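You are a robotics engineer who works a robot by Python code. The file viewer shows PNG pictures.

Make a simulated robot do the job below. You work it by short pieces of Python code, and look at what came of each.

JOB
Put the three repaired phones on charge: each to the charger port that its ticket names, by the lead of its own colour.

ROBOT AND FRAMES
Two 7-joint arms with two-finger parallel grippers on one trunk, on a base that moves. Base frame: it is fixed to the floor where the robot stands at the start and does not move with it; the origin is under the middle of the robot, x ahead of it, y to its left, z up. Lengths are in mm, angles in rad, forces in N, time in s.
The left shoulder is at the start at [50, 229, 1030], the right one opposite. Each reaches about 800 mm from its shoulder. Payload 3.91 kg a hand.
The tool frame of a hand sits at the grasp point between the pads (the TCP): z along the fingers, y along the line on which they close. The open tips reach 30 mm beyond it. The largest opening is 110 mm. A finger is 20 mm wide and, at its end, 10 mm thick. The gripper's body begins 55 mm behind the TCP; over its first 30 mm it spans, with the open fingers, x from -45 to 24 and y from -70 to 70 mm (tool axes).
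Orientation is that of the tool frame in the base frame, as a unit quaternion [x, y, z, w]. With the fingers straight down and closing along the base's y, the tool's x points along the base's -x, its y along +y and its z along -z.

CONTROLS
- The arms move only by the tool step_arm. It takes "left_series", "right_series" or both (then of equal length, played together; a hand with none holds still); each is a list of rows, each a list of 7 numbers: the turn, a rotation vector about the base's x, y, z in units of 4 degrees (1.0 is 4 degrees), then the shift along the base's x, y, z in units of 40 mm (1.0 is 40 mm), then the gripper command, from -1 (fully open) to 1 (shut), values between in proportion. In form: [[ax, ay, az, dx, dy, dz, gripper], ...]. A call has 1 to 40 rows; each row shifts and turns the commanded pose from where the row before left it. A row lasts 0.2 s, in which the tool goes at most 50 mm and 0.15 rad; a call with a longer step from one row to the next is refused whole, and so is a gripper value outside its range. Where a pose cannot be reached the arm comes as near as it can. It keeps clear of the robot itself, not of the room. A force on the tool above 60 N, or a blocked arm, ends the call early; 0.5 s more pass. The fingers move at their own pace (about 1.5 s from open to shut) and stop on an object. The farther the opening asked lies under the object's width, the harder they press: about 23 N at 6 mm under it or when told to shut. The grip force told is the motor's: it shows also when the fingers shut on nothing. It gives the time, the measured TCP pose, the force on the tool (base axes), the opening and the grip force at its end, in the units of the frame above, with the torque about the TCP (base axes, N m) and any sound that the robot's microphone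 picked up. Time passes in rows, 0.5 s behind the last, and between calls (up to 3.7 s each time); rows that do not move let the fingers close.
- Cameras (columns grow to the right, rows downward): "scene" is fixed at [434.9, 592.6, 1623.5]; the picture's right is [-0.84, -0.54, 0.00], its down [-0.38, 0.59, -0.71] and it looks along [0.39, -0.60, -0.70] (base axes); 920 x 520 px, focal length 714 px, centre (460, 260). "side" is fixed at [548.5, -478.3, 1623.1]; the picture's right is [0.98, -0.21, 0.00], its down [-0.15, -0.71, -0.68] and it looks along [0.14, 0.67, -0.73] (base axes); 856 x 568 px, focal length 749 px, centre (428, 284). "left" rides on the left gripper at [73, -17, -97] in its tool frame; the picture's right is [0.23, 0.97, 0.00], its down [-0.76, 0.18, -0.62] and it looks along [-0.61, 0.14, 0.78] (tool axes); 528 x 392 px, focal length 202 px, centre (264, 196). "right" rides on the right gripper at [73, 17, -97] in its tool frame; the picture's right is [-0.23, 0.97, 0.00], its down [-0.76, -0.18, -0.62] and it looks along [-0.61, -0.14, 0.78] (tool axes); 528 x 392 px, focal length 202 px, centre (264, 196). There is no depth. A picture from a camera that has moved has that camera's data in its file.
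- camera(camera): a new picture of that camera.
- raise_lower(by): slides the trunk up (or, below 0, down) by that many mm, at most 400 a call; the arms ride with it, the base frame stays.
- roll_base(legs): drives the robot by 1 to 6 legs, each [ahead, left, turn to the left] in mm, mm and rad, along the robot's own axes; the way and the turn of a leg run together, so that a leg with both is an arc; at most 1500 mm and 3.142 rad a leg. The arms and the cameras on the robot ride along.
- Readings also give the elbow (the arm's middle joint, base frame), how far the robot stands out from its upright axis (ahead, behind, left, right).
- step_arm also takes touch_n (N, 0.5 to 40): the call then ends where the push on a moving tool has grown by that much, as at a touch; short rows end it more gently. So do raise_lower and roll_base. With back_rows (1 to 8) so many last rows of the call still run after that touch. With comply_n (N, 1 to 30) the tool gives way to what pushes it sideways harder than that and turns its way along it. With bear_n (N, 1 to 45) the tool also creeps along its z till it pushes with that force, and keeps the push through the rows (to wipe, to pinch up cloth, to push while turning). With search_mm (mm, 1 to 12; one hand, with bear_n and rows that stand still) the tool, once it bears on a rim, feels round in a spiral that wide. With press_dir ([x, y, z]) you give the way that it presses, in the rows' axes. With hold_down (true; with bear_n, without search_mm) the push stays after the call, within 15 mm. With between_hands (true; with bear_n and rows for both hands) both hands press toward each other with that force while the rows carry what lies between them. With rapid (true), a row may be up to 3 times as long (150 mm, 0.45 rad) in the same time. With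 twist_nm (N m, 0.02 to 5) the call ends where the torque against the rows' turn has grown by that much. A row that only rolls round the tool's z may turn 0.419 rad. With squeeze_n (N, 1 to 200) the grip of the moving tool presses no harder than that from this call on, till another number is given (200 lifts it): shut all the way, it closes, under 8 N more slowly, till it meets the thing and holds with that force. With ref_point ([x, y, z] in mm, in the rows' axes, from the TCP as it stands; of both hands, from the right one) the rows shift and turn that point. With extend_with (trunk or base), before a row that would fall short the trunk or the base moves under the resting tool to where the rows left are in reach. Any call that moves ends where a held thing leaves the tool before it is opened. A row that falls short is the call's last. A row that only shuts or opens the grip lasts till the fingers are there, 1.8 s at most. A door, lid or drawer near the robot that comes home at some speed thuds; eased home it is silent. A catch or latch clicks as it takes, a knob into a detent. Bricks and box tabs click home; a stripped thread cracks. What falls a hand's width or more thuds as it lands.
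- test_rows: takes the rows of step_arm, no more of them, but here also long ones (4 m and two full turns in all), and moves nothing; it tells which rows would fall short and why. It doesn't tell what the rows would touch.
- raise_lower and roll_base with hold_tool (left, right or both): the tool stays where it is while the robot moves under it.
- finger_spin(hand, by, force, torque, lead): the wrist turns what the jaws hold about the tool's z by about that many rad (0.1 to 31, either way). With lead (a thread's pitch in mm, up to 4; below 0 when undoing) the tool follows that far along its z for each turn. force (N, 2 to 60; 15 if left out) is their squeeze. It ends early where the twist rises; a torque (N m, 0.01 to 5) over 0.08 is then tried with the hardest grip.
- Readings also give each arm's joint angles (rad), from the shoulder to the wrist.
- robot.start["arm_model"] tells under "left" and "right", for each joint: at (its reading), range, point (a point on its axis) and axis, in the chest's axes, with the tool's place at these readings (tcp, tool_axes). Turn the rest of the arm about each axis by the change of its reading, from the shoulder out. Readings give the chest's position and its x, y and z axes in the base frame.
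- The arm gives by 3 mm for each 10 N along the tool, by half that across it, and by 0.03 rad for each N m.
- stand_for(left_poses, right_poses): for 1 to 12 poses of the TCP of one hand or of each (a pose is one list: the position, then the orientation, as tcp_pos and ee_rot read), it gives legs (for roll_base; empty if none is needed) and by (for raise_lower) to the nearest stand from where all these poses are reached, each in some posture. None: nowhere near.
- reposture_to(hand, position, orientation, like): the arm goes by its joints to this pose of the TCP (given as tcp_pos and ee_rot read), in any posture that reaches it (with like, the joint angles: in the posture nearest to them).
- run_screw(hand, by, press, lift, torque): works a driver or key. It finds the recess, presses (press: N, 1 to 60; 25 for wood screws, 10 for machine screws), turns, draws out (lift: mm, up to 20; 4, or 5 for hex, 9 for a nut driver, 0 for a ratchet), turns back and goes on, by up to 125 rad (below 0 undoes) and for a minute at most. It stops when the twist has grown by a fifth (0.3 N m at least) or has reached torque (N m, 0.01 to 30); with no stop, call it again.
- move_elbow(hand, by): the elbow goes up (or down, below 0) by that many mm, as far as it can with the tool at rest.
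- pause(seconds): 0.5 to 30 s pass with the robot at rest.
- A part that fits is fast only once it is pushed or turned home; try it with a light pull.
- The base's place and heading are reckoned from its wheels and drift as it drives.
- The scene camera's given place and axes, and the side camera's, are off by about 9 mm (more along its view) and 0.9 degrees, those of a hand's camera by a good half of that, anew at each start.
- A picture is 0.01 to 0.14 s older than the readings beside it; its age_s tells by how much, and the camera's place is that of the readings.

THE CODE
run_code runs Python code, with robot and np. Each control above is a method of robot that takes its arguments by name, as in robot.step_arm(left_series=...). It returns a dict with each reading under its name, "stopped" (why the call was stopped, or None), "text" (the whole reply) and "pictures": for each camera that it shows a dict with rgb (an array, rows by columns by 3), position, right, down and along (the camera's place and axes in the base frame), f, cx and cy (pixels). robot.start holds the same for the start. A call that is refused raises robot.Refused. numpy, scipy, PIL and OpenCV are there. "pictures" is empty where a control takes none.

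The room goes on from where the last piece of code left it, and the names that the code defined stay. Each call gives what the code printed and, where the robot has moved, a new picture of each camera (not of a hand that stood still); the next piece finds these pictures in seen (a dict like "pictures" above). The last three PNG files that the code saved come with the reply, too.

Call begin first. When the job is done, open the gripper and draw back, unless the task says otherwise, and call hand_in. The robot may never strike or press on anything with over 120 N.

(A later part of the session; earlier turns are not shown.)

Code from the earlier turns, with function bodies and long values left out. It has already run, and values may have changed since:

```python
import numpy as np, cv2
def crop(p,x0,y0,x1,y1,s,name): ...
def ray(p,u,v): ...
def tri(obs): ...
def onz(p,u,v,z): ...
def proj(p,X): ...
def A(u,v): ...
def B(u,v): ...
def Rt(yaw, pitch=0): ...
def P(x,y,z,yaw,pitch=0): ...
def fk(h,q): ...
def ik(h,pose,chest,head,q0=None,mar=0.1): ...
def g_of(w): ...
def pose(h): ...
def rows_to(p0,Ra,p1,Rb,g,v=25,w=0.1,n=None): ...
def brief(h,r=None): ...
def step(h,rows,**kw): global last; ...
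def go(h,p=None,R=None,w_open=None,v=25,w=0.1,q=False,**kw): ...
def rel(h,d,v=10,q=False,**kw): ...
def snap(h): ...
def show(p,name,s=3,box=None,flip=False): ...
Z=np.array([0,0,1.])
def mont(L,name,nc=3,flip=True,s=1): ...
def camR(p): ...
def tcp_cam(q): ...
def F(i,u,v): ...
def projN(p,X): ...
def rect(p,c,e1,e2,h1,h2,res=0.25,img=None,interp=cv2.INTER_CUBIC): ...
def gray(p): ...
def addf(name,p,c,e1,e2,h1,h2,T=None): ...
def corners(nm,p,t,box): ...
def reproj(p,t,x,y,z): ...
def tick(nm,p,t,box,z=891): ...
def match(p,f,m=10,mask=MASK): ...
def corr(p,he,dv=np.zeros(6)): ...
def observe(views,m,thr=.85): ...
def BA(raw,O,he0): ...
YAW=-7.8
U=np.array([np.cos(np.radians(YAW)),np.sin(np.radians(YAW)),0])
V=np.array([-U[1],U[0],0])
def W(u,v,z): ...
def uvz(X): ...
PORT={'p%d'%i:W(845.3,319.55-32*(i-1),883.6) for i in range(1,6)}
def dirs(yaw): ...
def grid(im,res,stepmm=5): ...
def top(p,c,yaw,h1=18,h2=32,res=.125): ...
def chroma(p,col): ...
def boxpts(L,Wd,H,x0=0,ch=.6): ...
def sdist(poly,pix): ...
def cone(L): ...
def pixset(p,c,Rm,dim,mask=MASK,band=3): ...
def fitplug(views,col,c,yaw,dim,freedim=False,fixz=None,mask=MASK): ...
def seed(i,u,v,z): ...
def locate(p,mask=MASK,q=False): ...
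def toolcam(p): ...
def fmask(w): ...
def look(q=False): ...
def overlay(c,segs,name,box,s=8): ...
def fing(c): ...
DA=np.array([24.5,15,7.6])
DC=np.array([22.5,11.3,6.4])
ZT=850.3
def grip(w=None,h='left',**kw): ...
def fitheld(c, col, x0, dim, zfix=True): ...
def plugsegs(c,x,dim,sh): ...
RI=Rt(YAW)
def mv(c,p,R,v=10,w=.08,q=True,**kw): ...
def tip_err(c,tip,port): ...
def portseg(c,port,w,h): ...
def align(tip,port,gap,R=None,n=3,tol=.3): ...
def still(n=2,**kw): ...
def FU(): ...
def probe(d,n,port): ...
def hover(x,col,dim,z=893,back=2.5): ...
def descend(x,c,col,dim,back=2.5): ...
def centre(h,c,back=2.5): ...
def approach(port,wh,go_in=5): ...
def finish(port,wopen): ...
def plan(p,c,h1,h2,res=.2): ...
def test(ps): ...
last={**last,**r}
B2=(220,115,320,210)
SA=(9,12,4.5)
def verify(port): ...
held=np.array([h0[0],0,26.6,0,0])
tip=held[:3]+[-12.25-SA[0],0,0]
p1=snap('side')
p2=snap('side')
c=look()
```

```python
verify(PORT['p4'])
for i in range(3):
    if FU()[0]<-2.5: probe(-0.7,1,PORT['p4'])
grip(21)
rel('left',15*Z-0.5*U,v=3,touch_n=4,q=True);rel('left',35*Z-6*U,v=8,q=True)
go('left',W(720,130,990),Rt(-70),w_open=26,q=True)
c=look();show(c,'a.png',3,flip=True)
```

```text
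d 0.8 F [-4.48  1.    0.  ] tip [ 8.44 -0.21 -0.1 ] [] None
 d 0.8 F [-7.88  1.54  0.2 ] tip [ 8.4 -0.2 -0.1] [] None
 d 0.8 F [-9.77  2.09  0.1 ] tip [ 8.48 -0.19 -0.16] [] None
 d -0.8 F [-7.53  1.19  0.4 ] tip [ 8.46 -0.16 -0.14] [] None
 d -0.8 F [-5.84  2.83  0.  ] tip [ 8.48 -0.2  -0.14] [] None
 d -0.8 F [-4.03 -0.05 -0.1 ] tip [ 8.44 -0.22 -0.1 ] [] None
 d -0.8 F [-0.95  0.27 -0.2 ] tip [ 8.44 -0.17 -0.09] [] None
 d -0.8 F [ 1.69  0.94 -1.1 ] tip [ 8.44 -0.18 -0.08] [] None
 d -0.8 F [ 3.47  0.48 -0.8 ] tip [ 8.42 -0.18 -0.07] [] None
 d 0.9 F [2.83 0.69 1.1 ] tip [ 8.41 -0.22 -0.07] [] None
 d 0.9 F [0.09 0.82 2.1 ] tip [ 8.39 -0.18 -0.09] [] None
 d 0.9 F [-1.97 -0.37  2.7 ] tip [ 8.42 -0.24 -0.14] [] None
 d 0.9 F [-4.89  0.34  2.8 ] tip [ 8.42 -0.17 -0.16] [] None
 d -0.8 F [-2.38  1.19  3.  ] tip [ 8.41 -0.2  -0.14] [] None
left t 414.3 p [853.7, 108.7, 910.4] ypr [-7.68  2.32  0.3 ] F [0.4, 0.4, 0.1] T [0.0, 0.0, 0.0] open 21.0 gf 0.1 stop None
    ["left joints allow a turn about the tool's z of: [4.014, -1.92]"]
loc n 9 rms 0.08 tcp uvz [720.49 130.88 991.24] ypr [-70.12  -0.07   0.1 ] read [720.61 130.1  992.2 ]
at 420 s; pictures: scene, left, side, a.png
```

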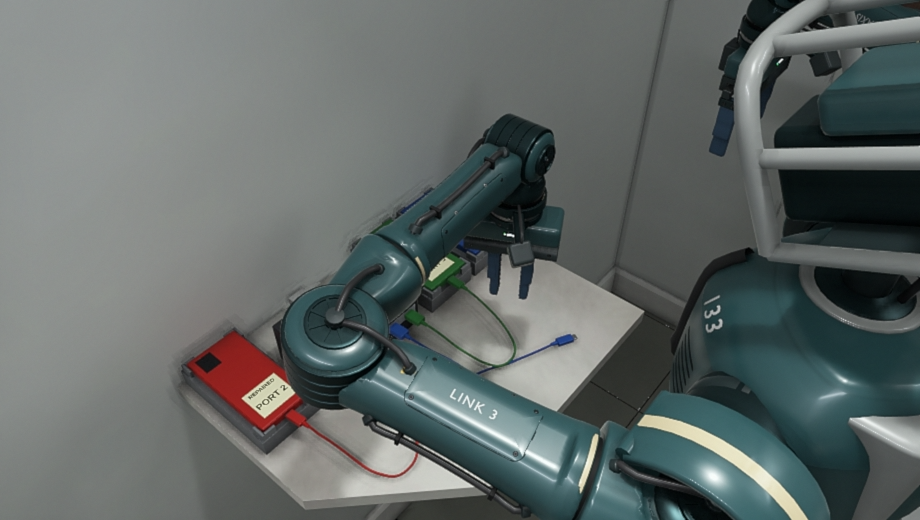

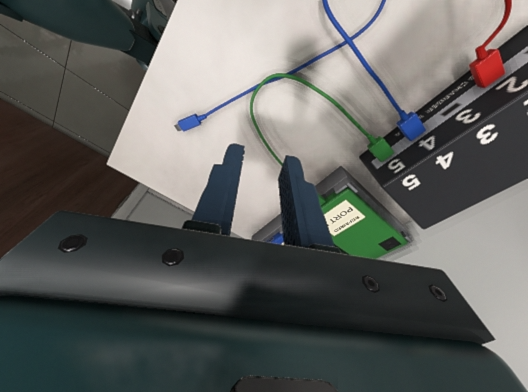

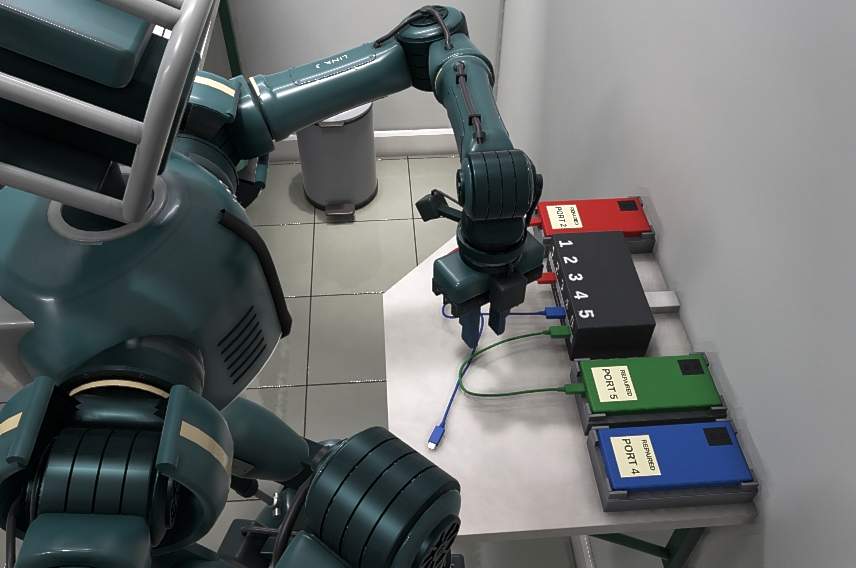

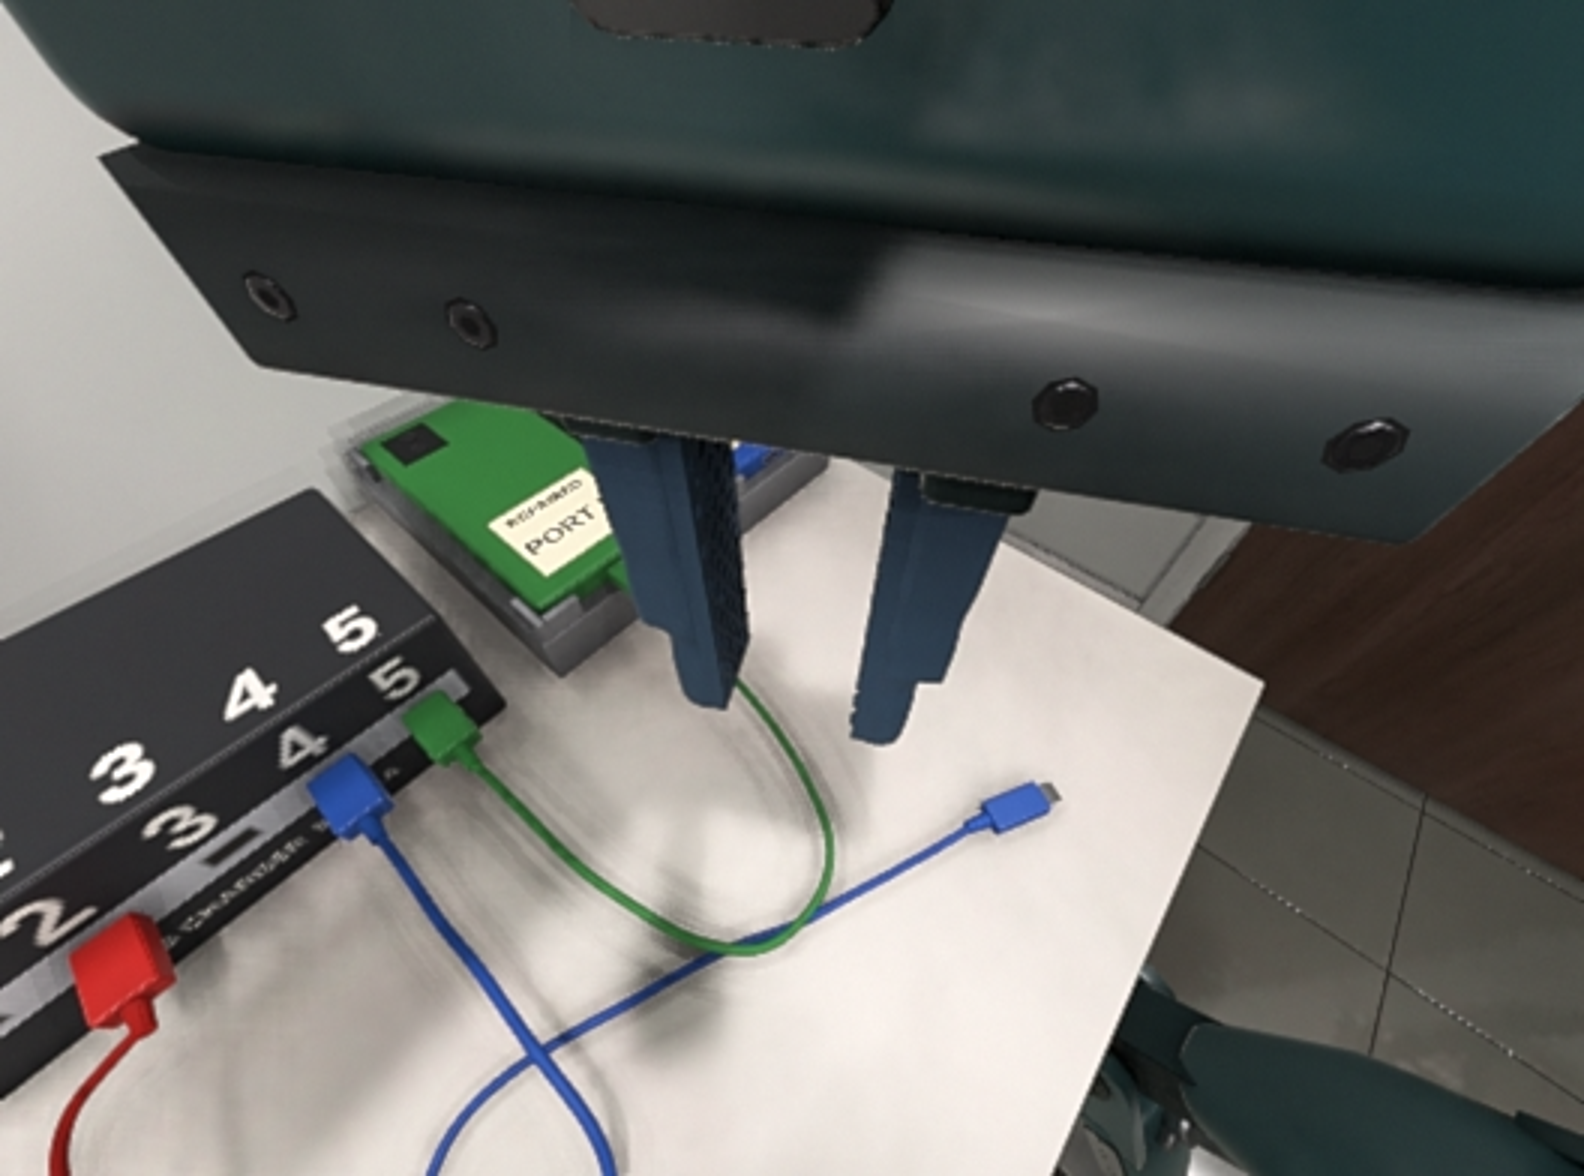

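```python
s0=onz(c,189,122,ZT+3.2)
x=fitplug([c],'B',s0,-125,DC,fixz=ZT+3.2,mask=None)
mv(c,np.r_[x[:2],945],Rt(x[3]),v=15);c=look(True)
x=fitplug([c],'B',x[:3],x[3],DC,fixz=ZT+3.2,mask=None)
x,c=hover(x,'B',DC)
held,c=descend(x,c,'B',DC)
SC=(6.5,8.3,2.6)
mont([overlay(c,[],None,B2,8),overlay(c,plugsegs(c,held,DC,SC),None,B2,8)],'a.png',2)
```

```text
B 1 views [ 667.56  -22.1   853.5  -126.17   22.5    11.3     6.4 ] rms 0.074 bottom 850.3
B 1 views [ 667.33  -21.21  853.5  -126.44   22.5    11.3     6.4 ] rms 0.099 bottom 850.3
loc n 0 rms 0.0 tcp uvz [665.65  70.47 894.19] ypr [-126.44    0.14    0.03] read [663.    69.52 894.6 ]
B 1 views [ 668.93  -22.61  853.5  -126.71   22.5    11.3     6.4 ] rms 0.117 bottom 850.3
plug in tool [-1.86  1.12 40.68]
left t 427.9 p [667.9, -21.5, 878.8] ypr [-126.87   -0.46   -0.1 ] F [0.1, 0.3, -0.8] T [0.0, 0.0, 0.01] open 25.9 gf 0.2 stop stopped in row 9 (left hand): the force on the tool changed by as much as was asked; the commanded pose now lies on the row's line, as far along as the tool got
    ["left joints allow a turn about the tool's z of: [2.618, -3.316]", "stopped in row 9 (left hand): the force on the tool changed by as much as was asked; the commanded pose now lies on the row's line, as far along as the tool got"]
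loc n 0 rms 0.0 tcp uvz [666.06  71.75 880.16] ypr [-126.91   -0.37   -0.23] read [664.64  69.34 878.8 ]
held [-3.16  0.38 27.2  -0.   -0.11]
at 428 s; pictures: scene, left, side, a.png
```

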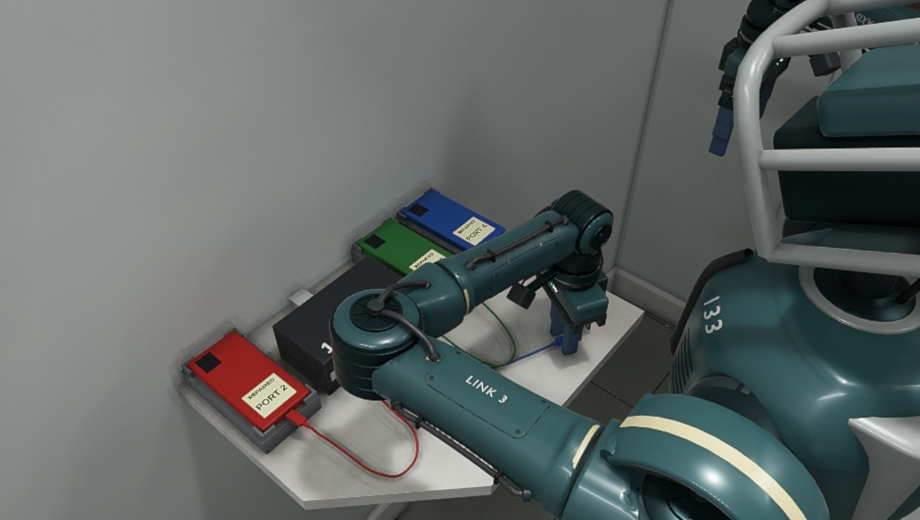

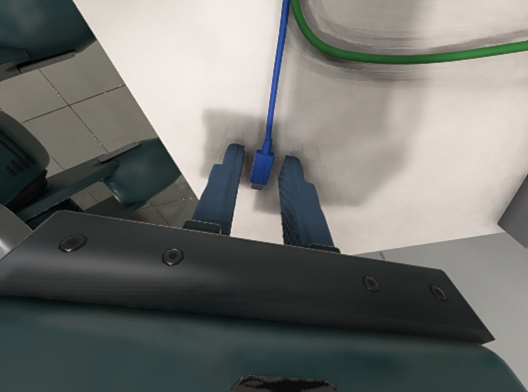

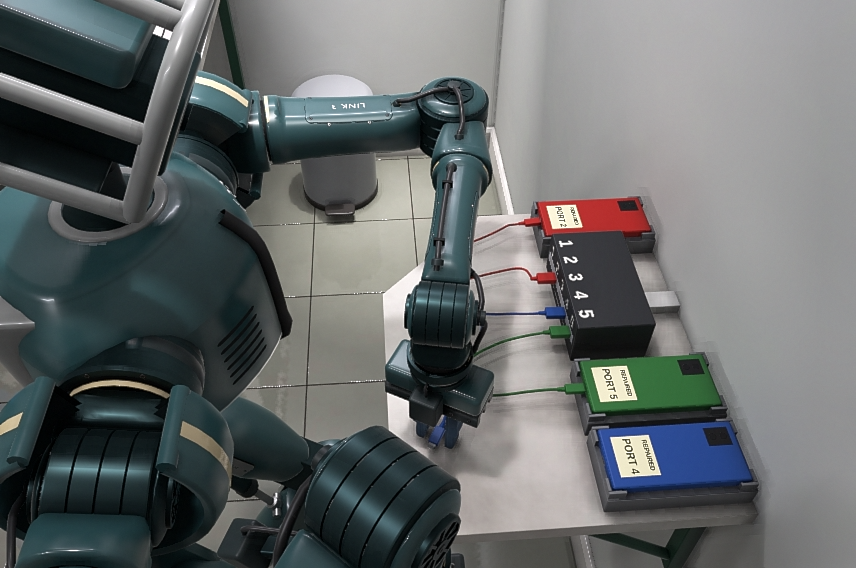

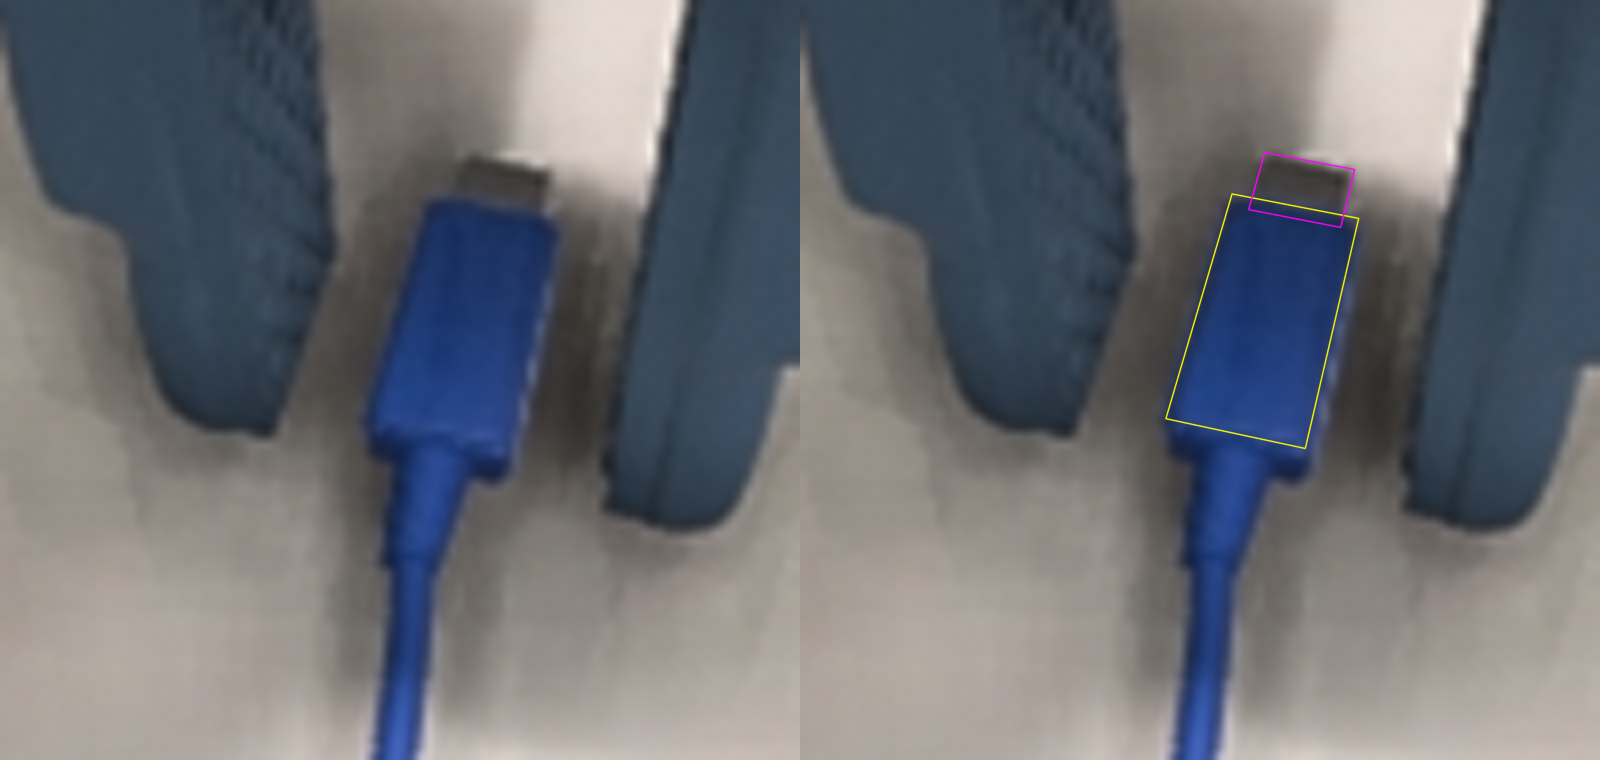

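```python
grip();c1=look(True)
held=np.array([-3.0,0,27.2,0,0]);tip=held[:3]+[-17.7,0,0]
rel('left',15*Z,v=4,q=True);c2=look(True)
mv(c2,W(635,30,912),Rt(-115),v=5);c=look(True)
mv(c,W(680,-30,930),Rt(-70),v=5,w=.06);c=look(True);p1=snap('side')
mv(c,W(770,-20,925),Rt(-25),v=5,w=.06,q=False);c=look(True);p2=snap('side')
mont([p1['rgb'][200:540,370:640],p2['rgb'][200:540,370:640]],'a.png',2,s=3)
```

```text
left t 429.1 p [667.9, -21.5, 878.8] ypr [-126.87   -0.46   -0.1 ] F [-0.1, -0.1, -0.5] T [0.01, -0.01, 0.01] open 11.5 gf 22.8 stop None
    ["left joints allow a turn about the tool's z of: [2.618, -3.316]"]
left t 440.6 p [760.1, -125.4, 926.3] ypr [-25.18   0.     0.  ] F [-0.7, 1.1, 0.6] T [0.0, 0.0, -0.01] open 11.5 gf 23.1 stop None
    ["left joints allow a turn about the tool's z of: [4.014, -1.92]"]
at 441 s; pictures: scene, left, side, a.png
```

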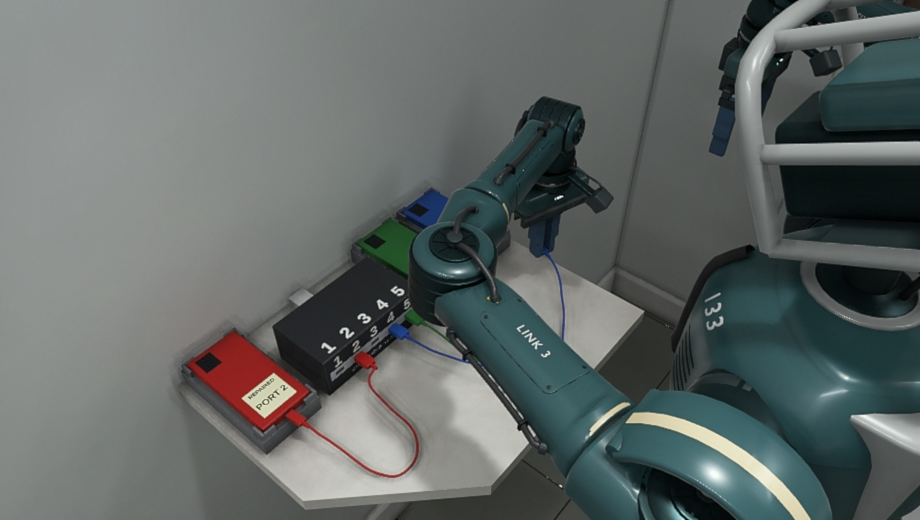

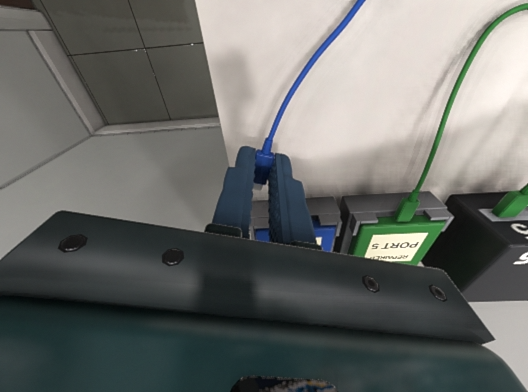

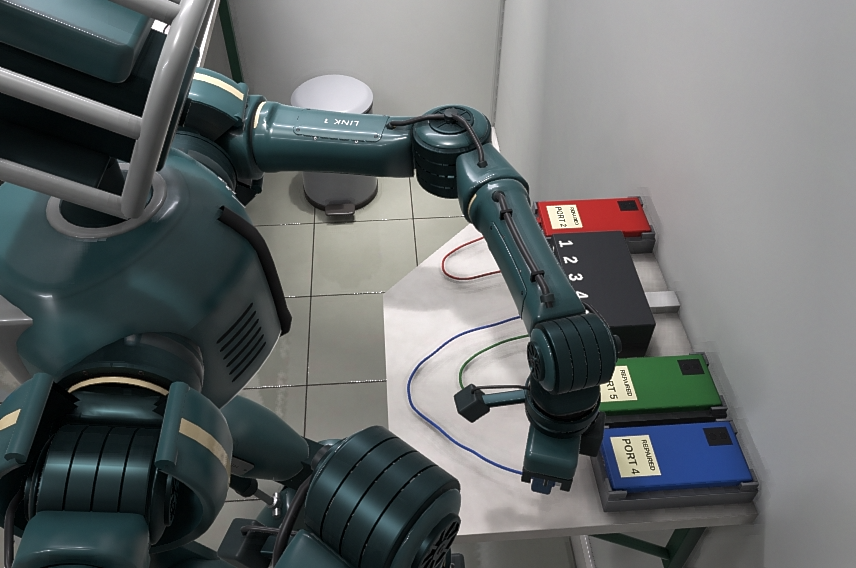

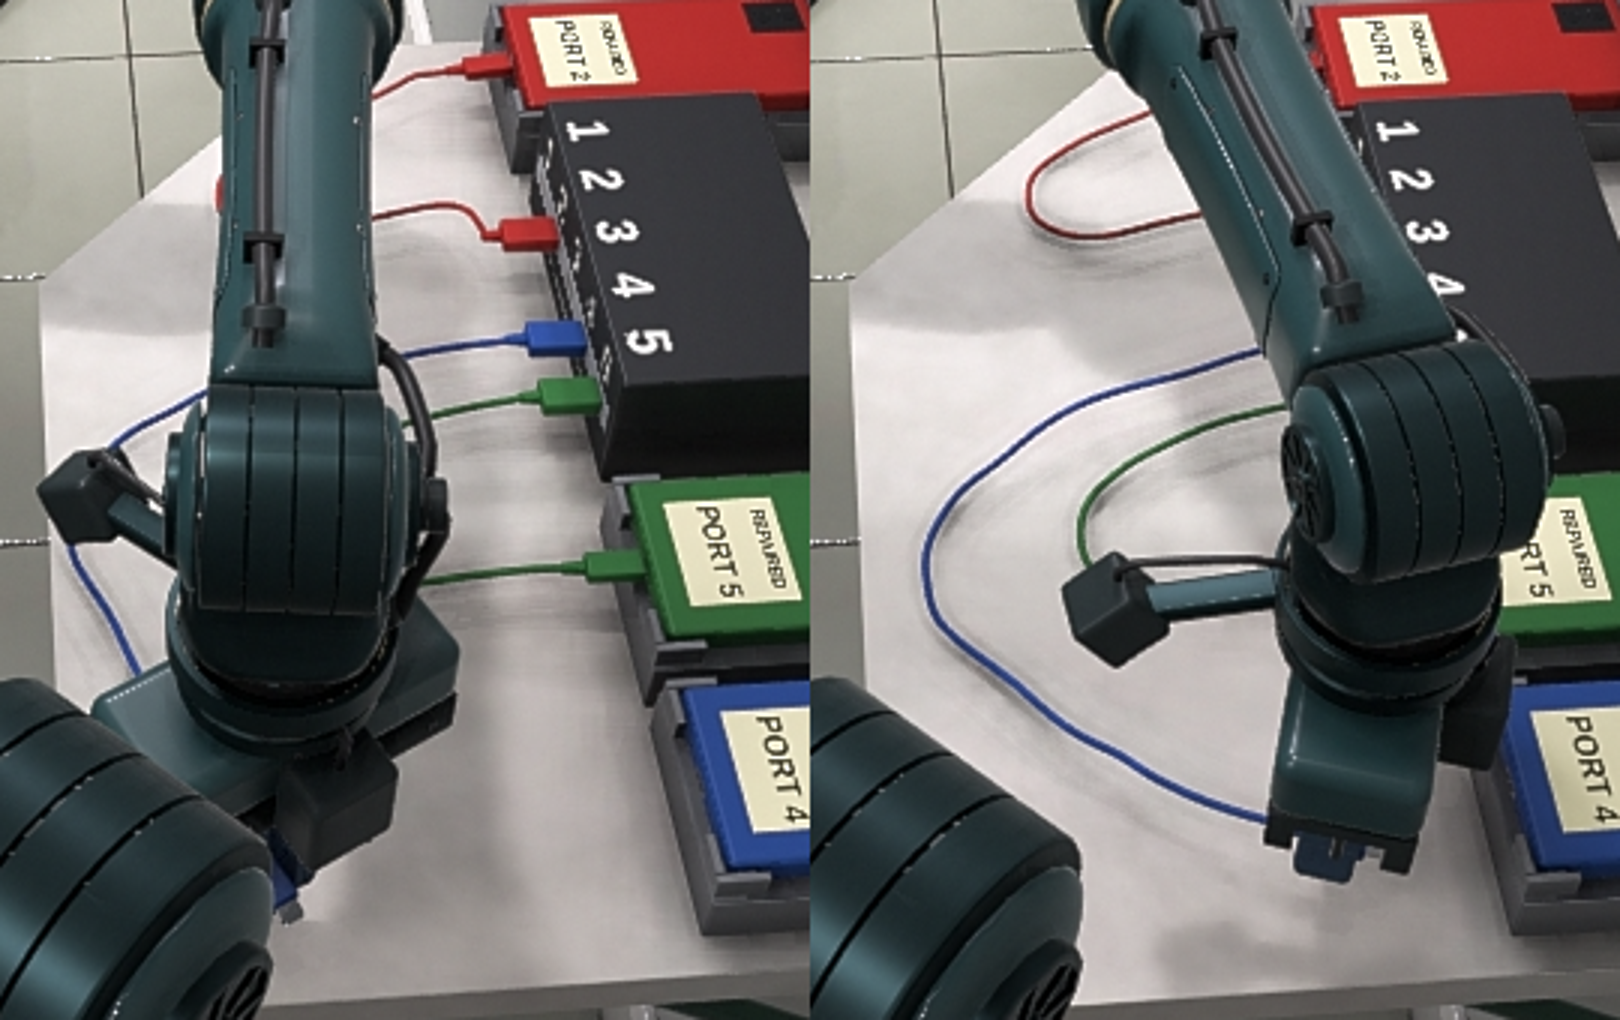

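```python
mv(c,PORT['B']-18*U+3*Z-RI.apply(tip),RI,v=6,w=.06)
c=align(tip,PORT['B'],8,tol=.4)
overlay(c,plugsegs(c,held,DC,SC)+portseg(c,PORT['B'],9.3,3.5),'a.png',(210,125,320,235),9);
```

```text
nf 3 tip-port uvz [-18.87  -0.15   2.84] ypr [-7.74 -0.02  0.09]
 nf 3 tip-port uvz [-7.69  1.16 -0.05] ypr [-7.73  0.1   0.18]
 nf 3 tip-port uvz [-8.32 -0.64  0.19] ypr [-7.88 -0.33 -0.14]
 nf 3 tip-port uvz [-7.99 -0.34  0.11] ypr [-7.75  0.49 -0.23]
at 445 s; pictures: scene, left, side, a.png
```

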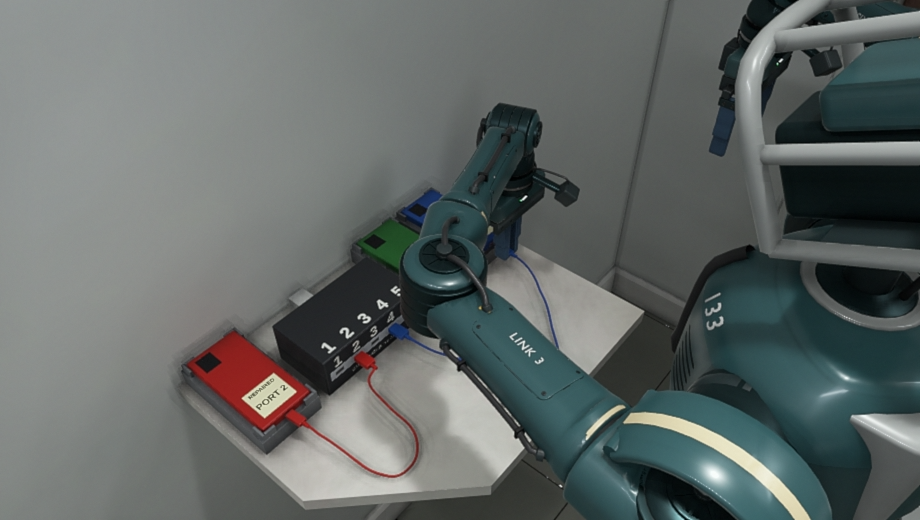

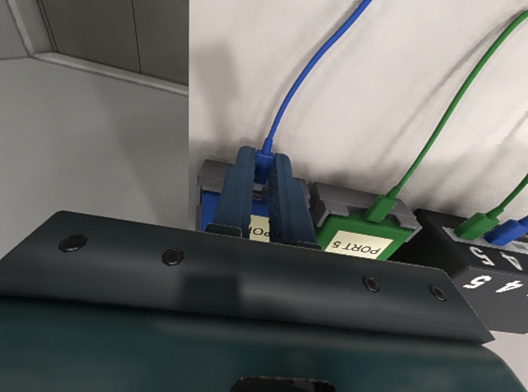

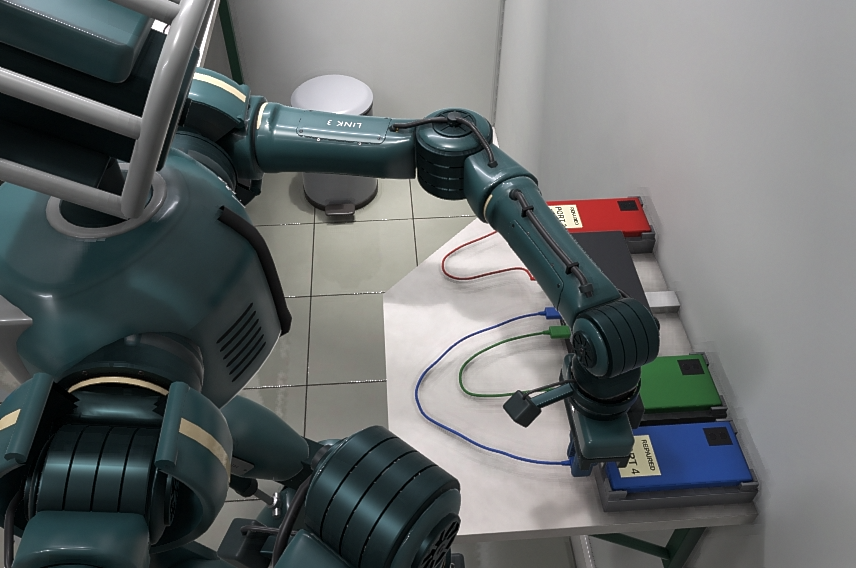

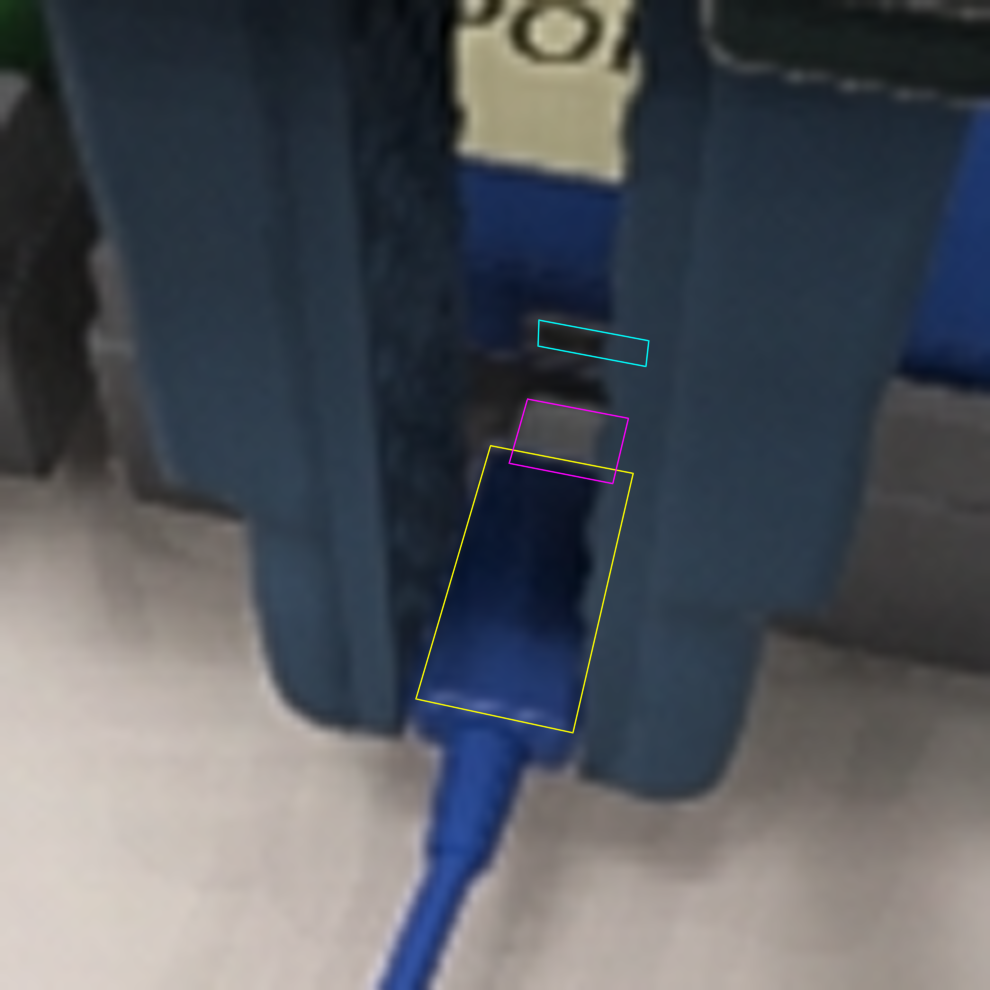

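```python
c=approach(PORT['B'],(9.3,3.5),go_in=4)
e=tip_err(c,tip,PORT['B'])
if np.abs(e[1:]).max()<1.2 and e[0]>-0.7:
    still(3,bear_n=10,search_mm=2.5,press_dir=U.tolist())
    c=look();print(tip_err(c,tip,PORT['B']))
    overlay(c,portseg(c,PORT['B'],9.3,3.5)+plugsegs(c,held,DC,SC)[:1],'b.png',(230,140,300,220),10)
```

```text
nf 3 tip-port uvz [-2.09 -0.09 -0.16] ypr [-7.86  0.36 -0.18]
left t 447.7 p [819.4, -108.4, 911.8] ypr [-7.8   0.67 -0.28] F [-3.1, 1.0, -1.4] T [0.0, 0.15, -0.02] open 11.5 gf 22.9 stop None
    ["left joints allow a turn about the tool's z of: [4.189, -1.745]"]
loc n 3 rms 0.13 tcp uvz [825.73   4.42 910.42] ypr [-7.79  0.62 -0.14] read [826.53   3.81 911.8 ]
[ 1.03 -0.64 -0.5 ]
left t 454.3 p [821.7, -108.3, 911.9] ypr [-8.71  0.6   1.79] F [0.0, -2.9, -1.1] T [-0.07, 0.08, -0.06] open 11.5 gf 22.4 stop stopped in row 3 (left hand): it sank and bears again, or is held from two sides; the commanded pose is now the measured one
    ["left joints allow a turn about the tool's z of: [4.014, -1.745]", 'the left tool went since the first touch: [2.7, 0.8, -0.3]', 'stopped in row 3 (left hand): it sank and bears again, or is held from two sides; the commanded pose is now the measured one']
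loc n 3 rms 0.11 tcp uvz [828.27   5.53 910.08] ypr [-8.77  0.66  1.83] read [828.8    4.22 911.9 ]
[ 3.57  1.05 -0.84]
at 454 s; pictures: scene, left, side, a.png, b.png
```

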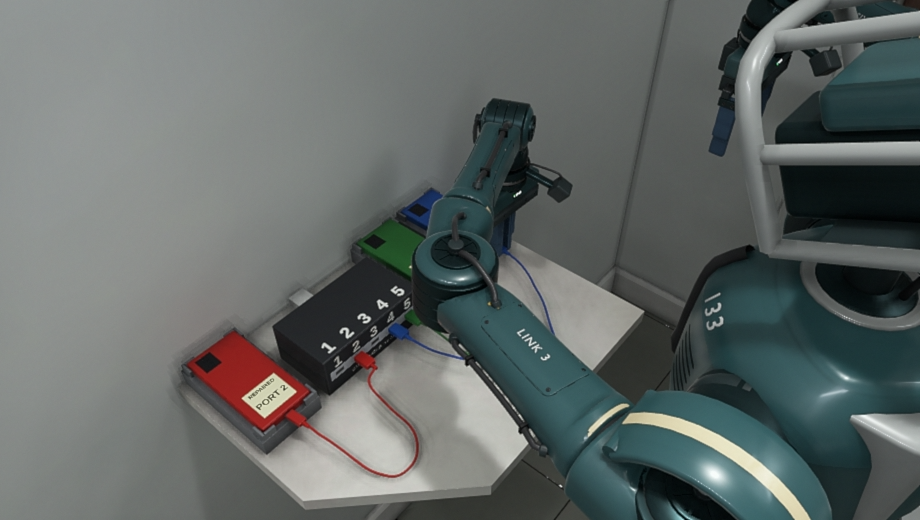

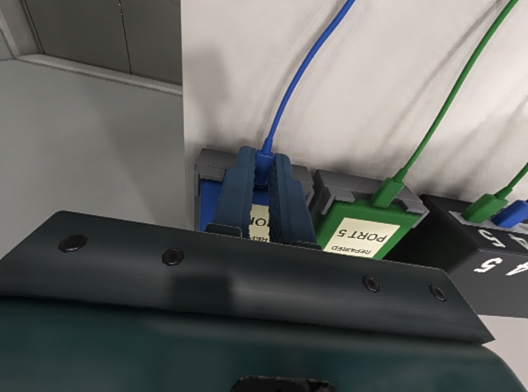

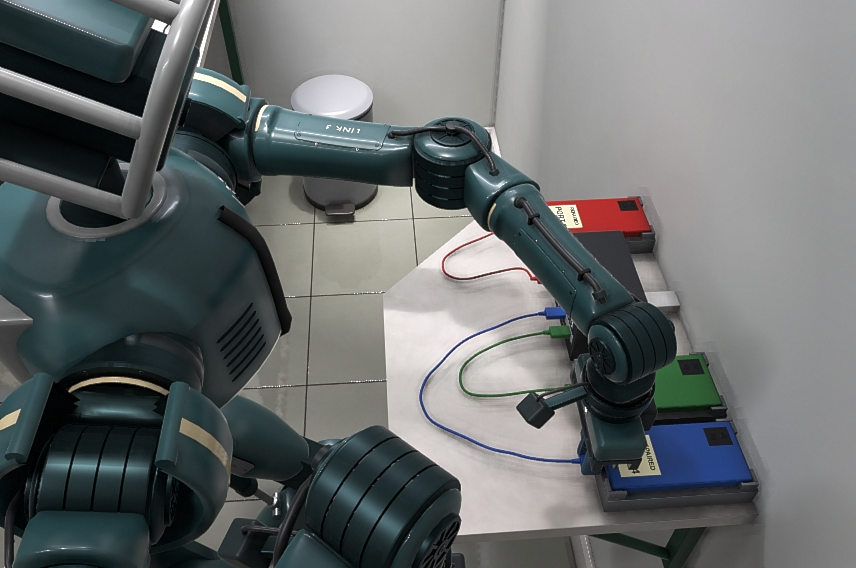

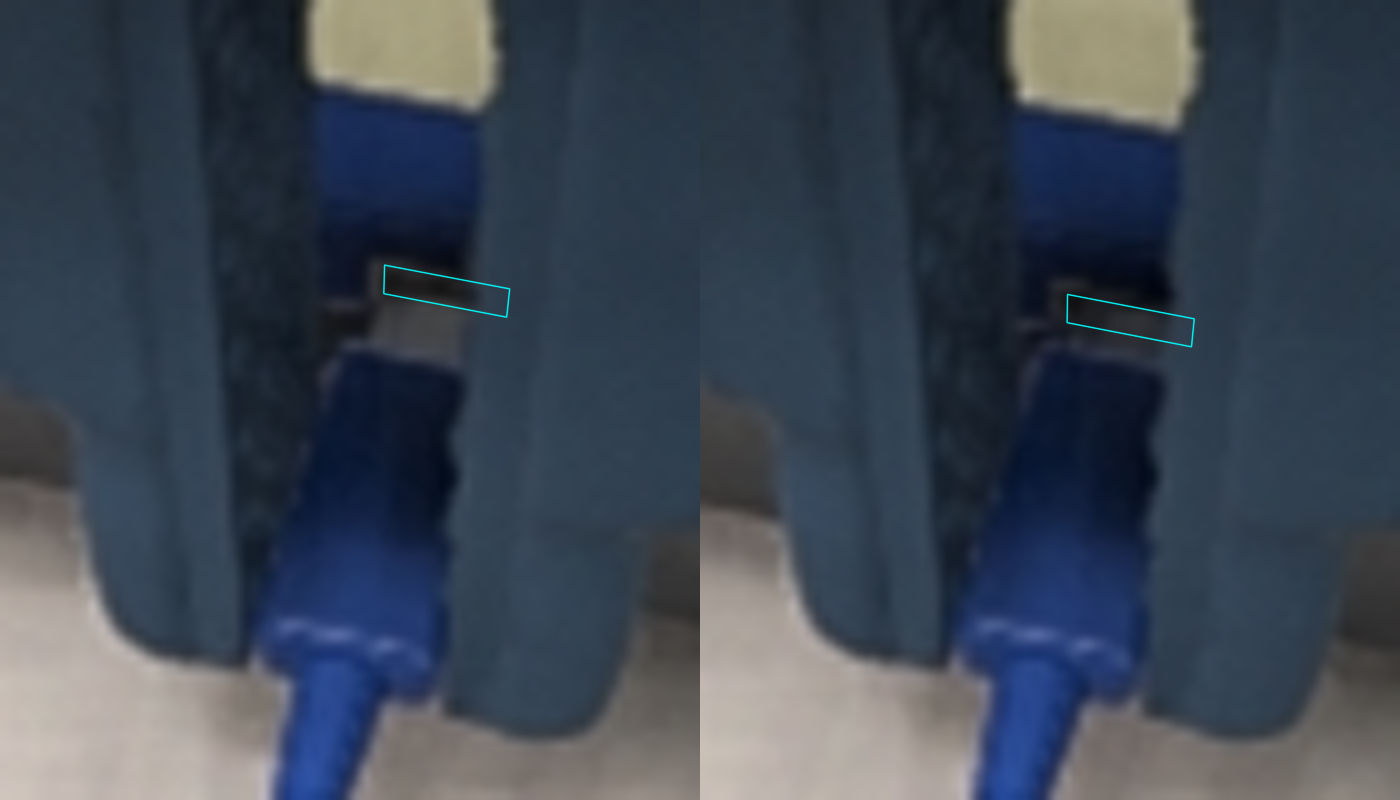

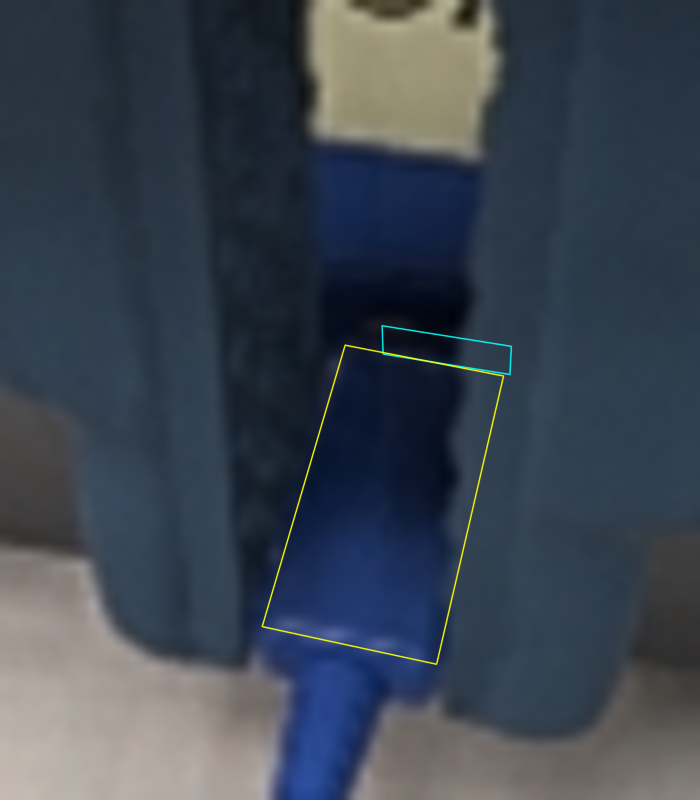

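```python
Rn=Rt(YAW,-0.5)
mv(c,PORT['B']+3.4*U+0.2*V-0.4*Z-Rn.apply(tip),Rn,v=.5,w=.01,q=False)
c=look();print(tip_err(c,tip,PORT['B']),FU())
for i in range(10):
    probe(0.8,1,PORT['B'])
    if FU()[0]<-12 or 'snap' in last['text']: break
```

```text
left t 455.3 p [821.4, -107.7, 912.2] ypr [-7.57  0.59  0.19] F [-1.3, -1.5, -2.2] T [-0.04, 0.06, -0.04] open 11.5 gf 23.0 stop None
    ["left joints allow a turn about the tool's z of: [4.189, -1.745]"]
loc n 3 rms 0.2 tcp uvz [828.8    5.72 910.97] ypr [-7.59  0.62  0.34] read [828.42   4.77 912.2 ]
[4.1  0.96 0.05] [-1.08 -1.66 -2.2 ]
 d 0.8 F [-0.63 -1.3  -0.2 ] tip [ 3.87  1.14 -0.39] [] None
 d 0.8 F [-2.56 -0.45 -1.5 ] tip [ 3.81  0.84 -0.83] [] None
 d 0.8 F [-5.07 -1.3  -0.6 ] tip [ 3.81  0.87 -1.09] [] None
 d 0.8 F [-6.96 -0.75 -1.7 ] tip [ 3.64  0.73 -0.48] [] None
 d 0.8 F [-10.13  -0.48  -1.7 ] tip [ 3.88  0.88 -1.22] [] None
 d 0.8 F [-8.33 -0.33 -0.6 ] tip [ 3.89  0.87 -1.21] [] None
 d 0.8 F [-7.9   0.23 -0.3 ] tip [ 5.37  0.69 -1.24] ['heard: snap'] None
at 462 s; pictures: scene, side
```

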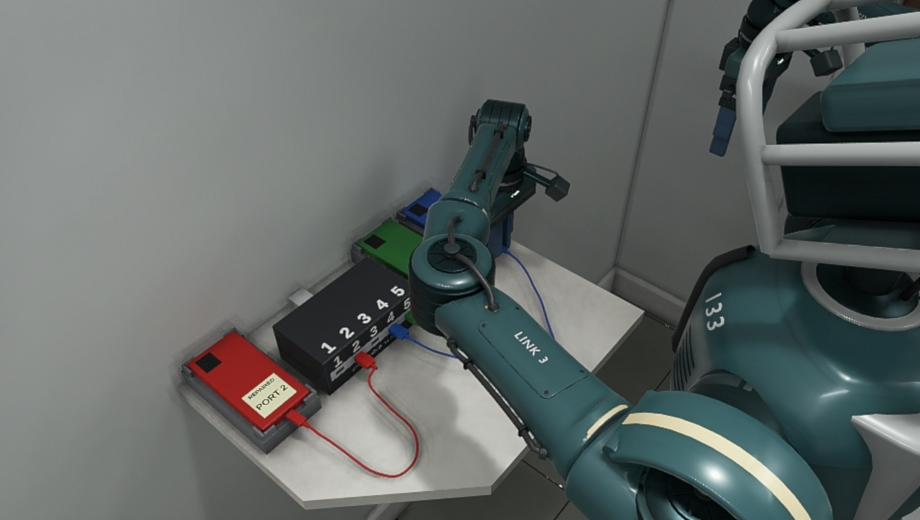

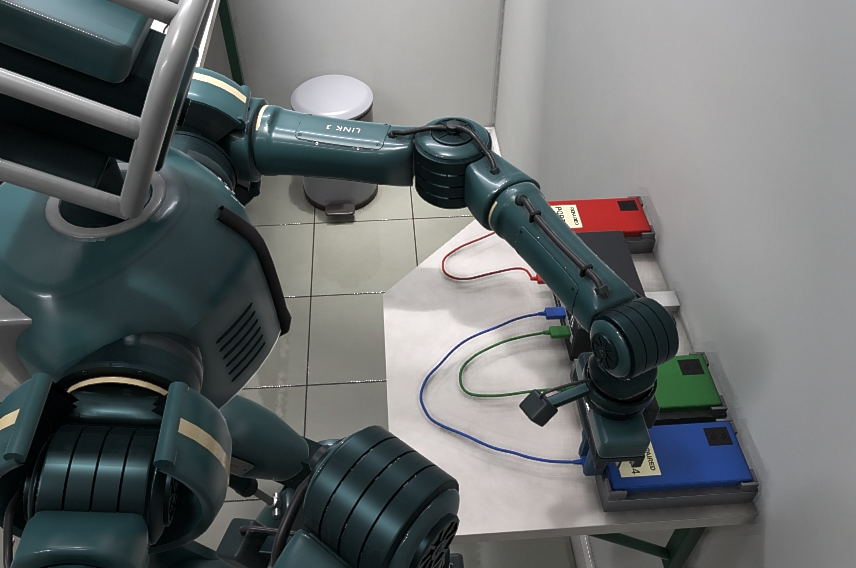

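```python
probe(0.7,2,PORT['B'])
probe(-0.8,14,PORT['B'])
for i in range(8):
    probe(0.9,1,PORT['B'])
    if FU()[0]<-5: break
probe(-0.8,1,PORT['B'])
```

```text
d 0.7 F [-8.26 -0.83 -0.1 ] tip [ 6.29  0.74 -1.36] [] None
 d 0.7 F [-8.28 -0.73 -1.3 ] tip [ 6.79  0.62 -0.59] [] None
 d -0.8 F [-6.42 -1.79 -1.2 ] tip [ 6.79  0.74 -0.12] [] None
 d -0.8 F [-4.92 -0.17 -1.9 ] tip [ 6.68  0.58 -0.53] [] None
 d -0.8 F [-3.81 -0.22 -0.6 ] tip [ 6.69  0.56 -0.85] [] None
 d -0.8 F [-2.81 -0.08 -1.3 ] tip [ 6.79  0.81 -0.56] [] None
 d -0.8 F [-1.53  0.09 -1.6 ] tip [ 6.8   0.9  -0.93] [] None
 d -0.8 F [ 1.95 -2.46 -0.6 ] tip [ 6.45  0.68 -0.7 ] [] None
 d -0.8 F [ 1.53 -2.31 -0.8 ] tip [ 6.39  0.7  -0.74] [] None
 d -0.8 F [ 2.37 -1.8  -0.5 ] tip [ 6.13  0.71 -0.82] [] None
 d 0.9 F [ 1.79 -1.27 -0.6 ] tip [ 6.12  0.7  -0.81] [] None
 d 0.9 F [ 3.08 -1.09 -0.8 ] tip [ 6.12  0.7  -0.81] [] None
 d 0.9 F [-0.07  0.5  -1.4 ] tip [ 5.93  0.61 -0.26] [] None
 d 0.9 F [-2.84  0.12 -0.7 ] tip [ 6.87  0.72 -0.28] [] None
 d 0.9 F [-5.48 -0.55 -1.8 ] tip [ 6.98  0.61 -0.43] [] None
 d -0.8 F [-3.15  0.17 -0.7 ] tip [ 6.74  0.72 -0.45] [] None
at 476 s; pictures: scene, side
```

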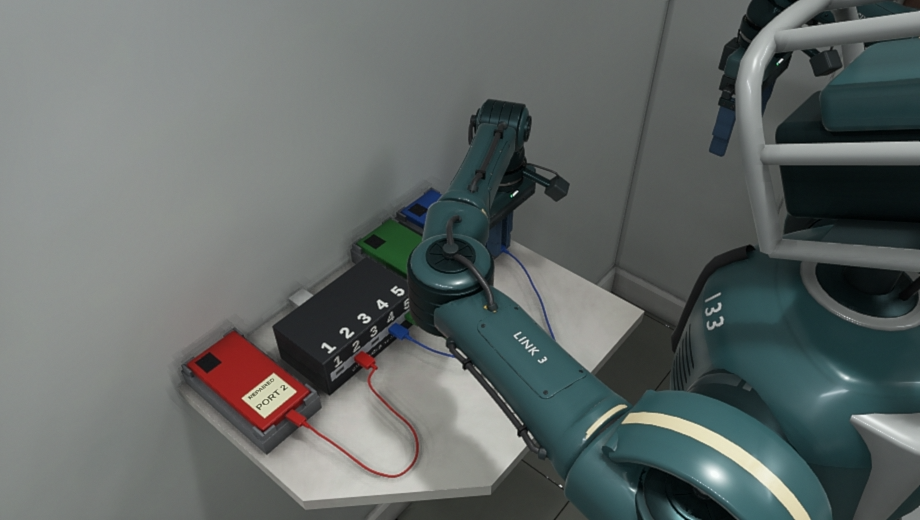

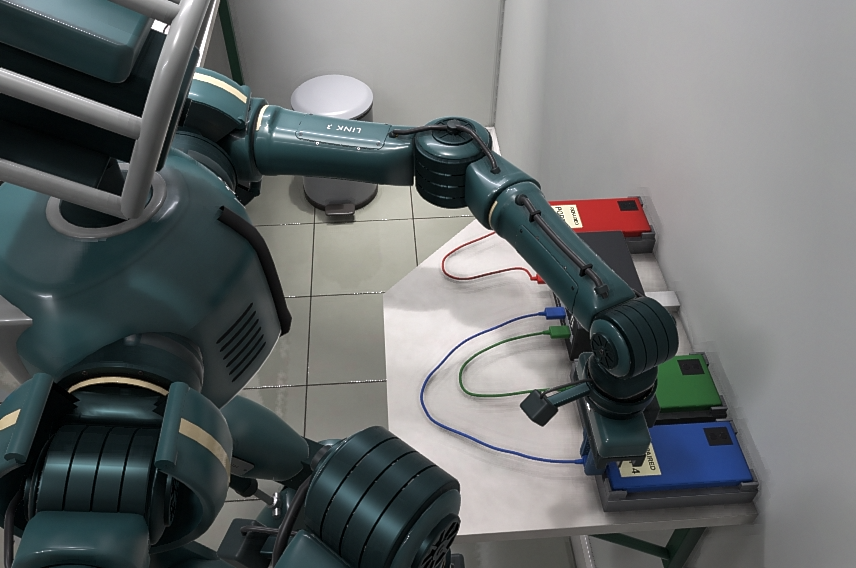

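```python
grip(20)
rel('left',45*Z,v=5,q=True)
TOPS={}
def topview(k):
    v=uvz(PORT[k])[1]
    go('left',W(895,v+12,950),RI,w_open=100,q=True)
    TOPS[k]=look();return TOPS[k]
go('left',W(860,20,975),RI,w_open=100,q=True)
def topview(k):
    v=uvz(PORT[k])[1]
    go('left',W(903,v+14,972),RI,w_open=100,q=True)
    TOPS[k]=look();return TOPS[k]
for k in 'BGR': topview(k)
mont([top(TOPS[k],PORT[k]+3.2*Z-5*U,YAW,20,26,.07) for k in 'RGB'],'a.png',3)
```

```text
left t 476.8 p [825.8, -107.3, 912.0] ypr [-7.45  0.7   0.18] F [0.0, 0.2, -0.4] T [0.0, -0.02, 0.02] open 20.1 gf 0.0 stop None
    ["left joints allow a turn about the tool's z of: [4.014, -1.745]"]
loc n 11 rms 0.15 tcp uvz [903.5   18.63 971.34] ypr [-7.89  0.13 -0.29] read [904.23  19.4  971.6 ]
loc n 13 rms 0.15 tcp uvz [902.98 116.19 971.12] ypr [-7.61  0.23 -0.02] read [903.7  116.12 970.4 ]
loc n 5 rms 0.14 tcp uvz [902.03 419.35 973.2 ] ypr [-7.73  0.02 -0.09] read [902.55 418.56 972.5 ]
at 486 s; pictures: scene, left, side, a.png
```

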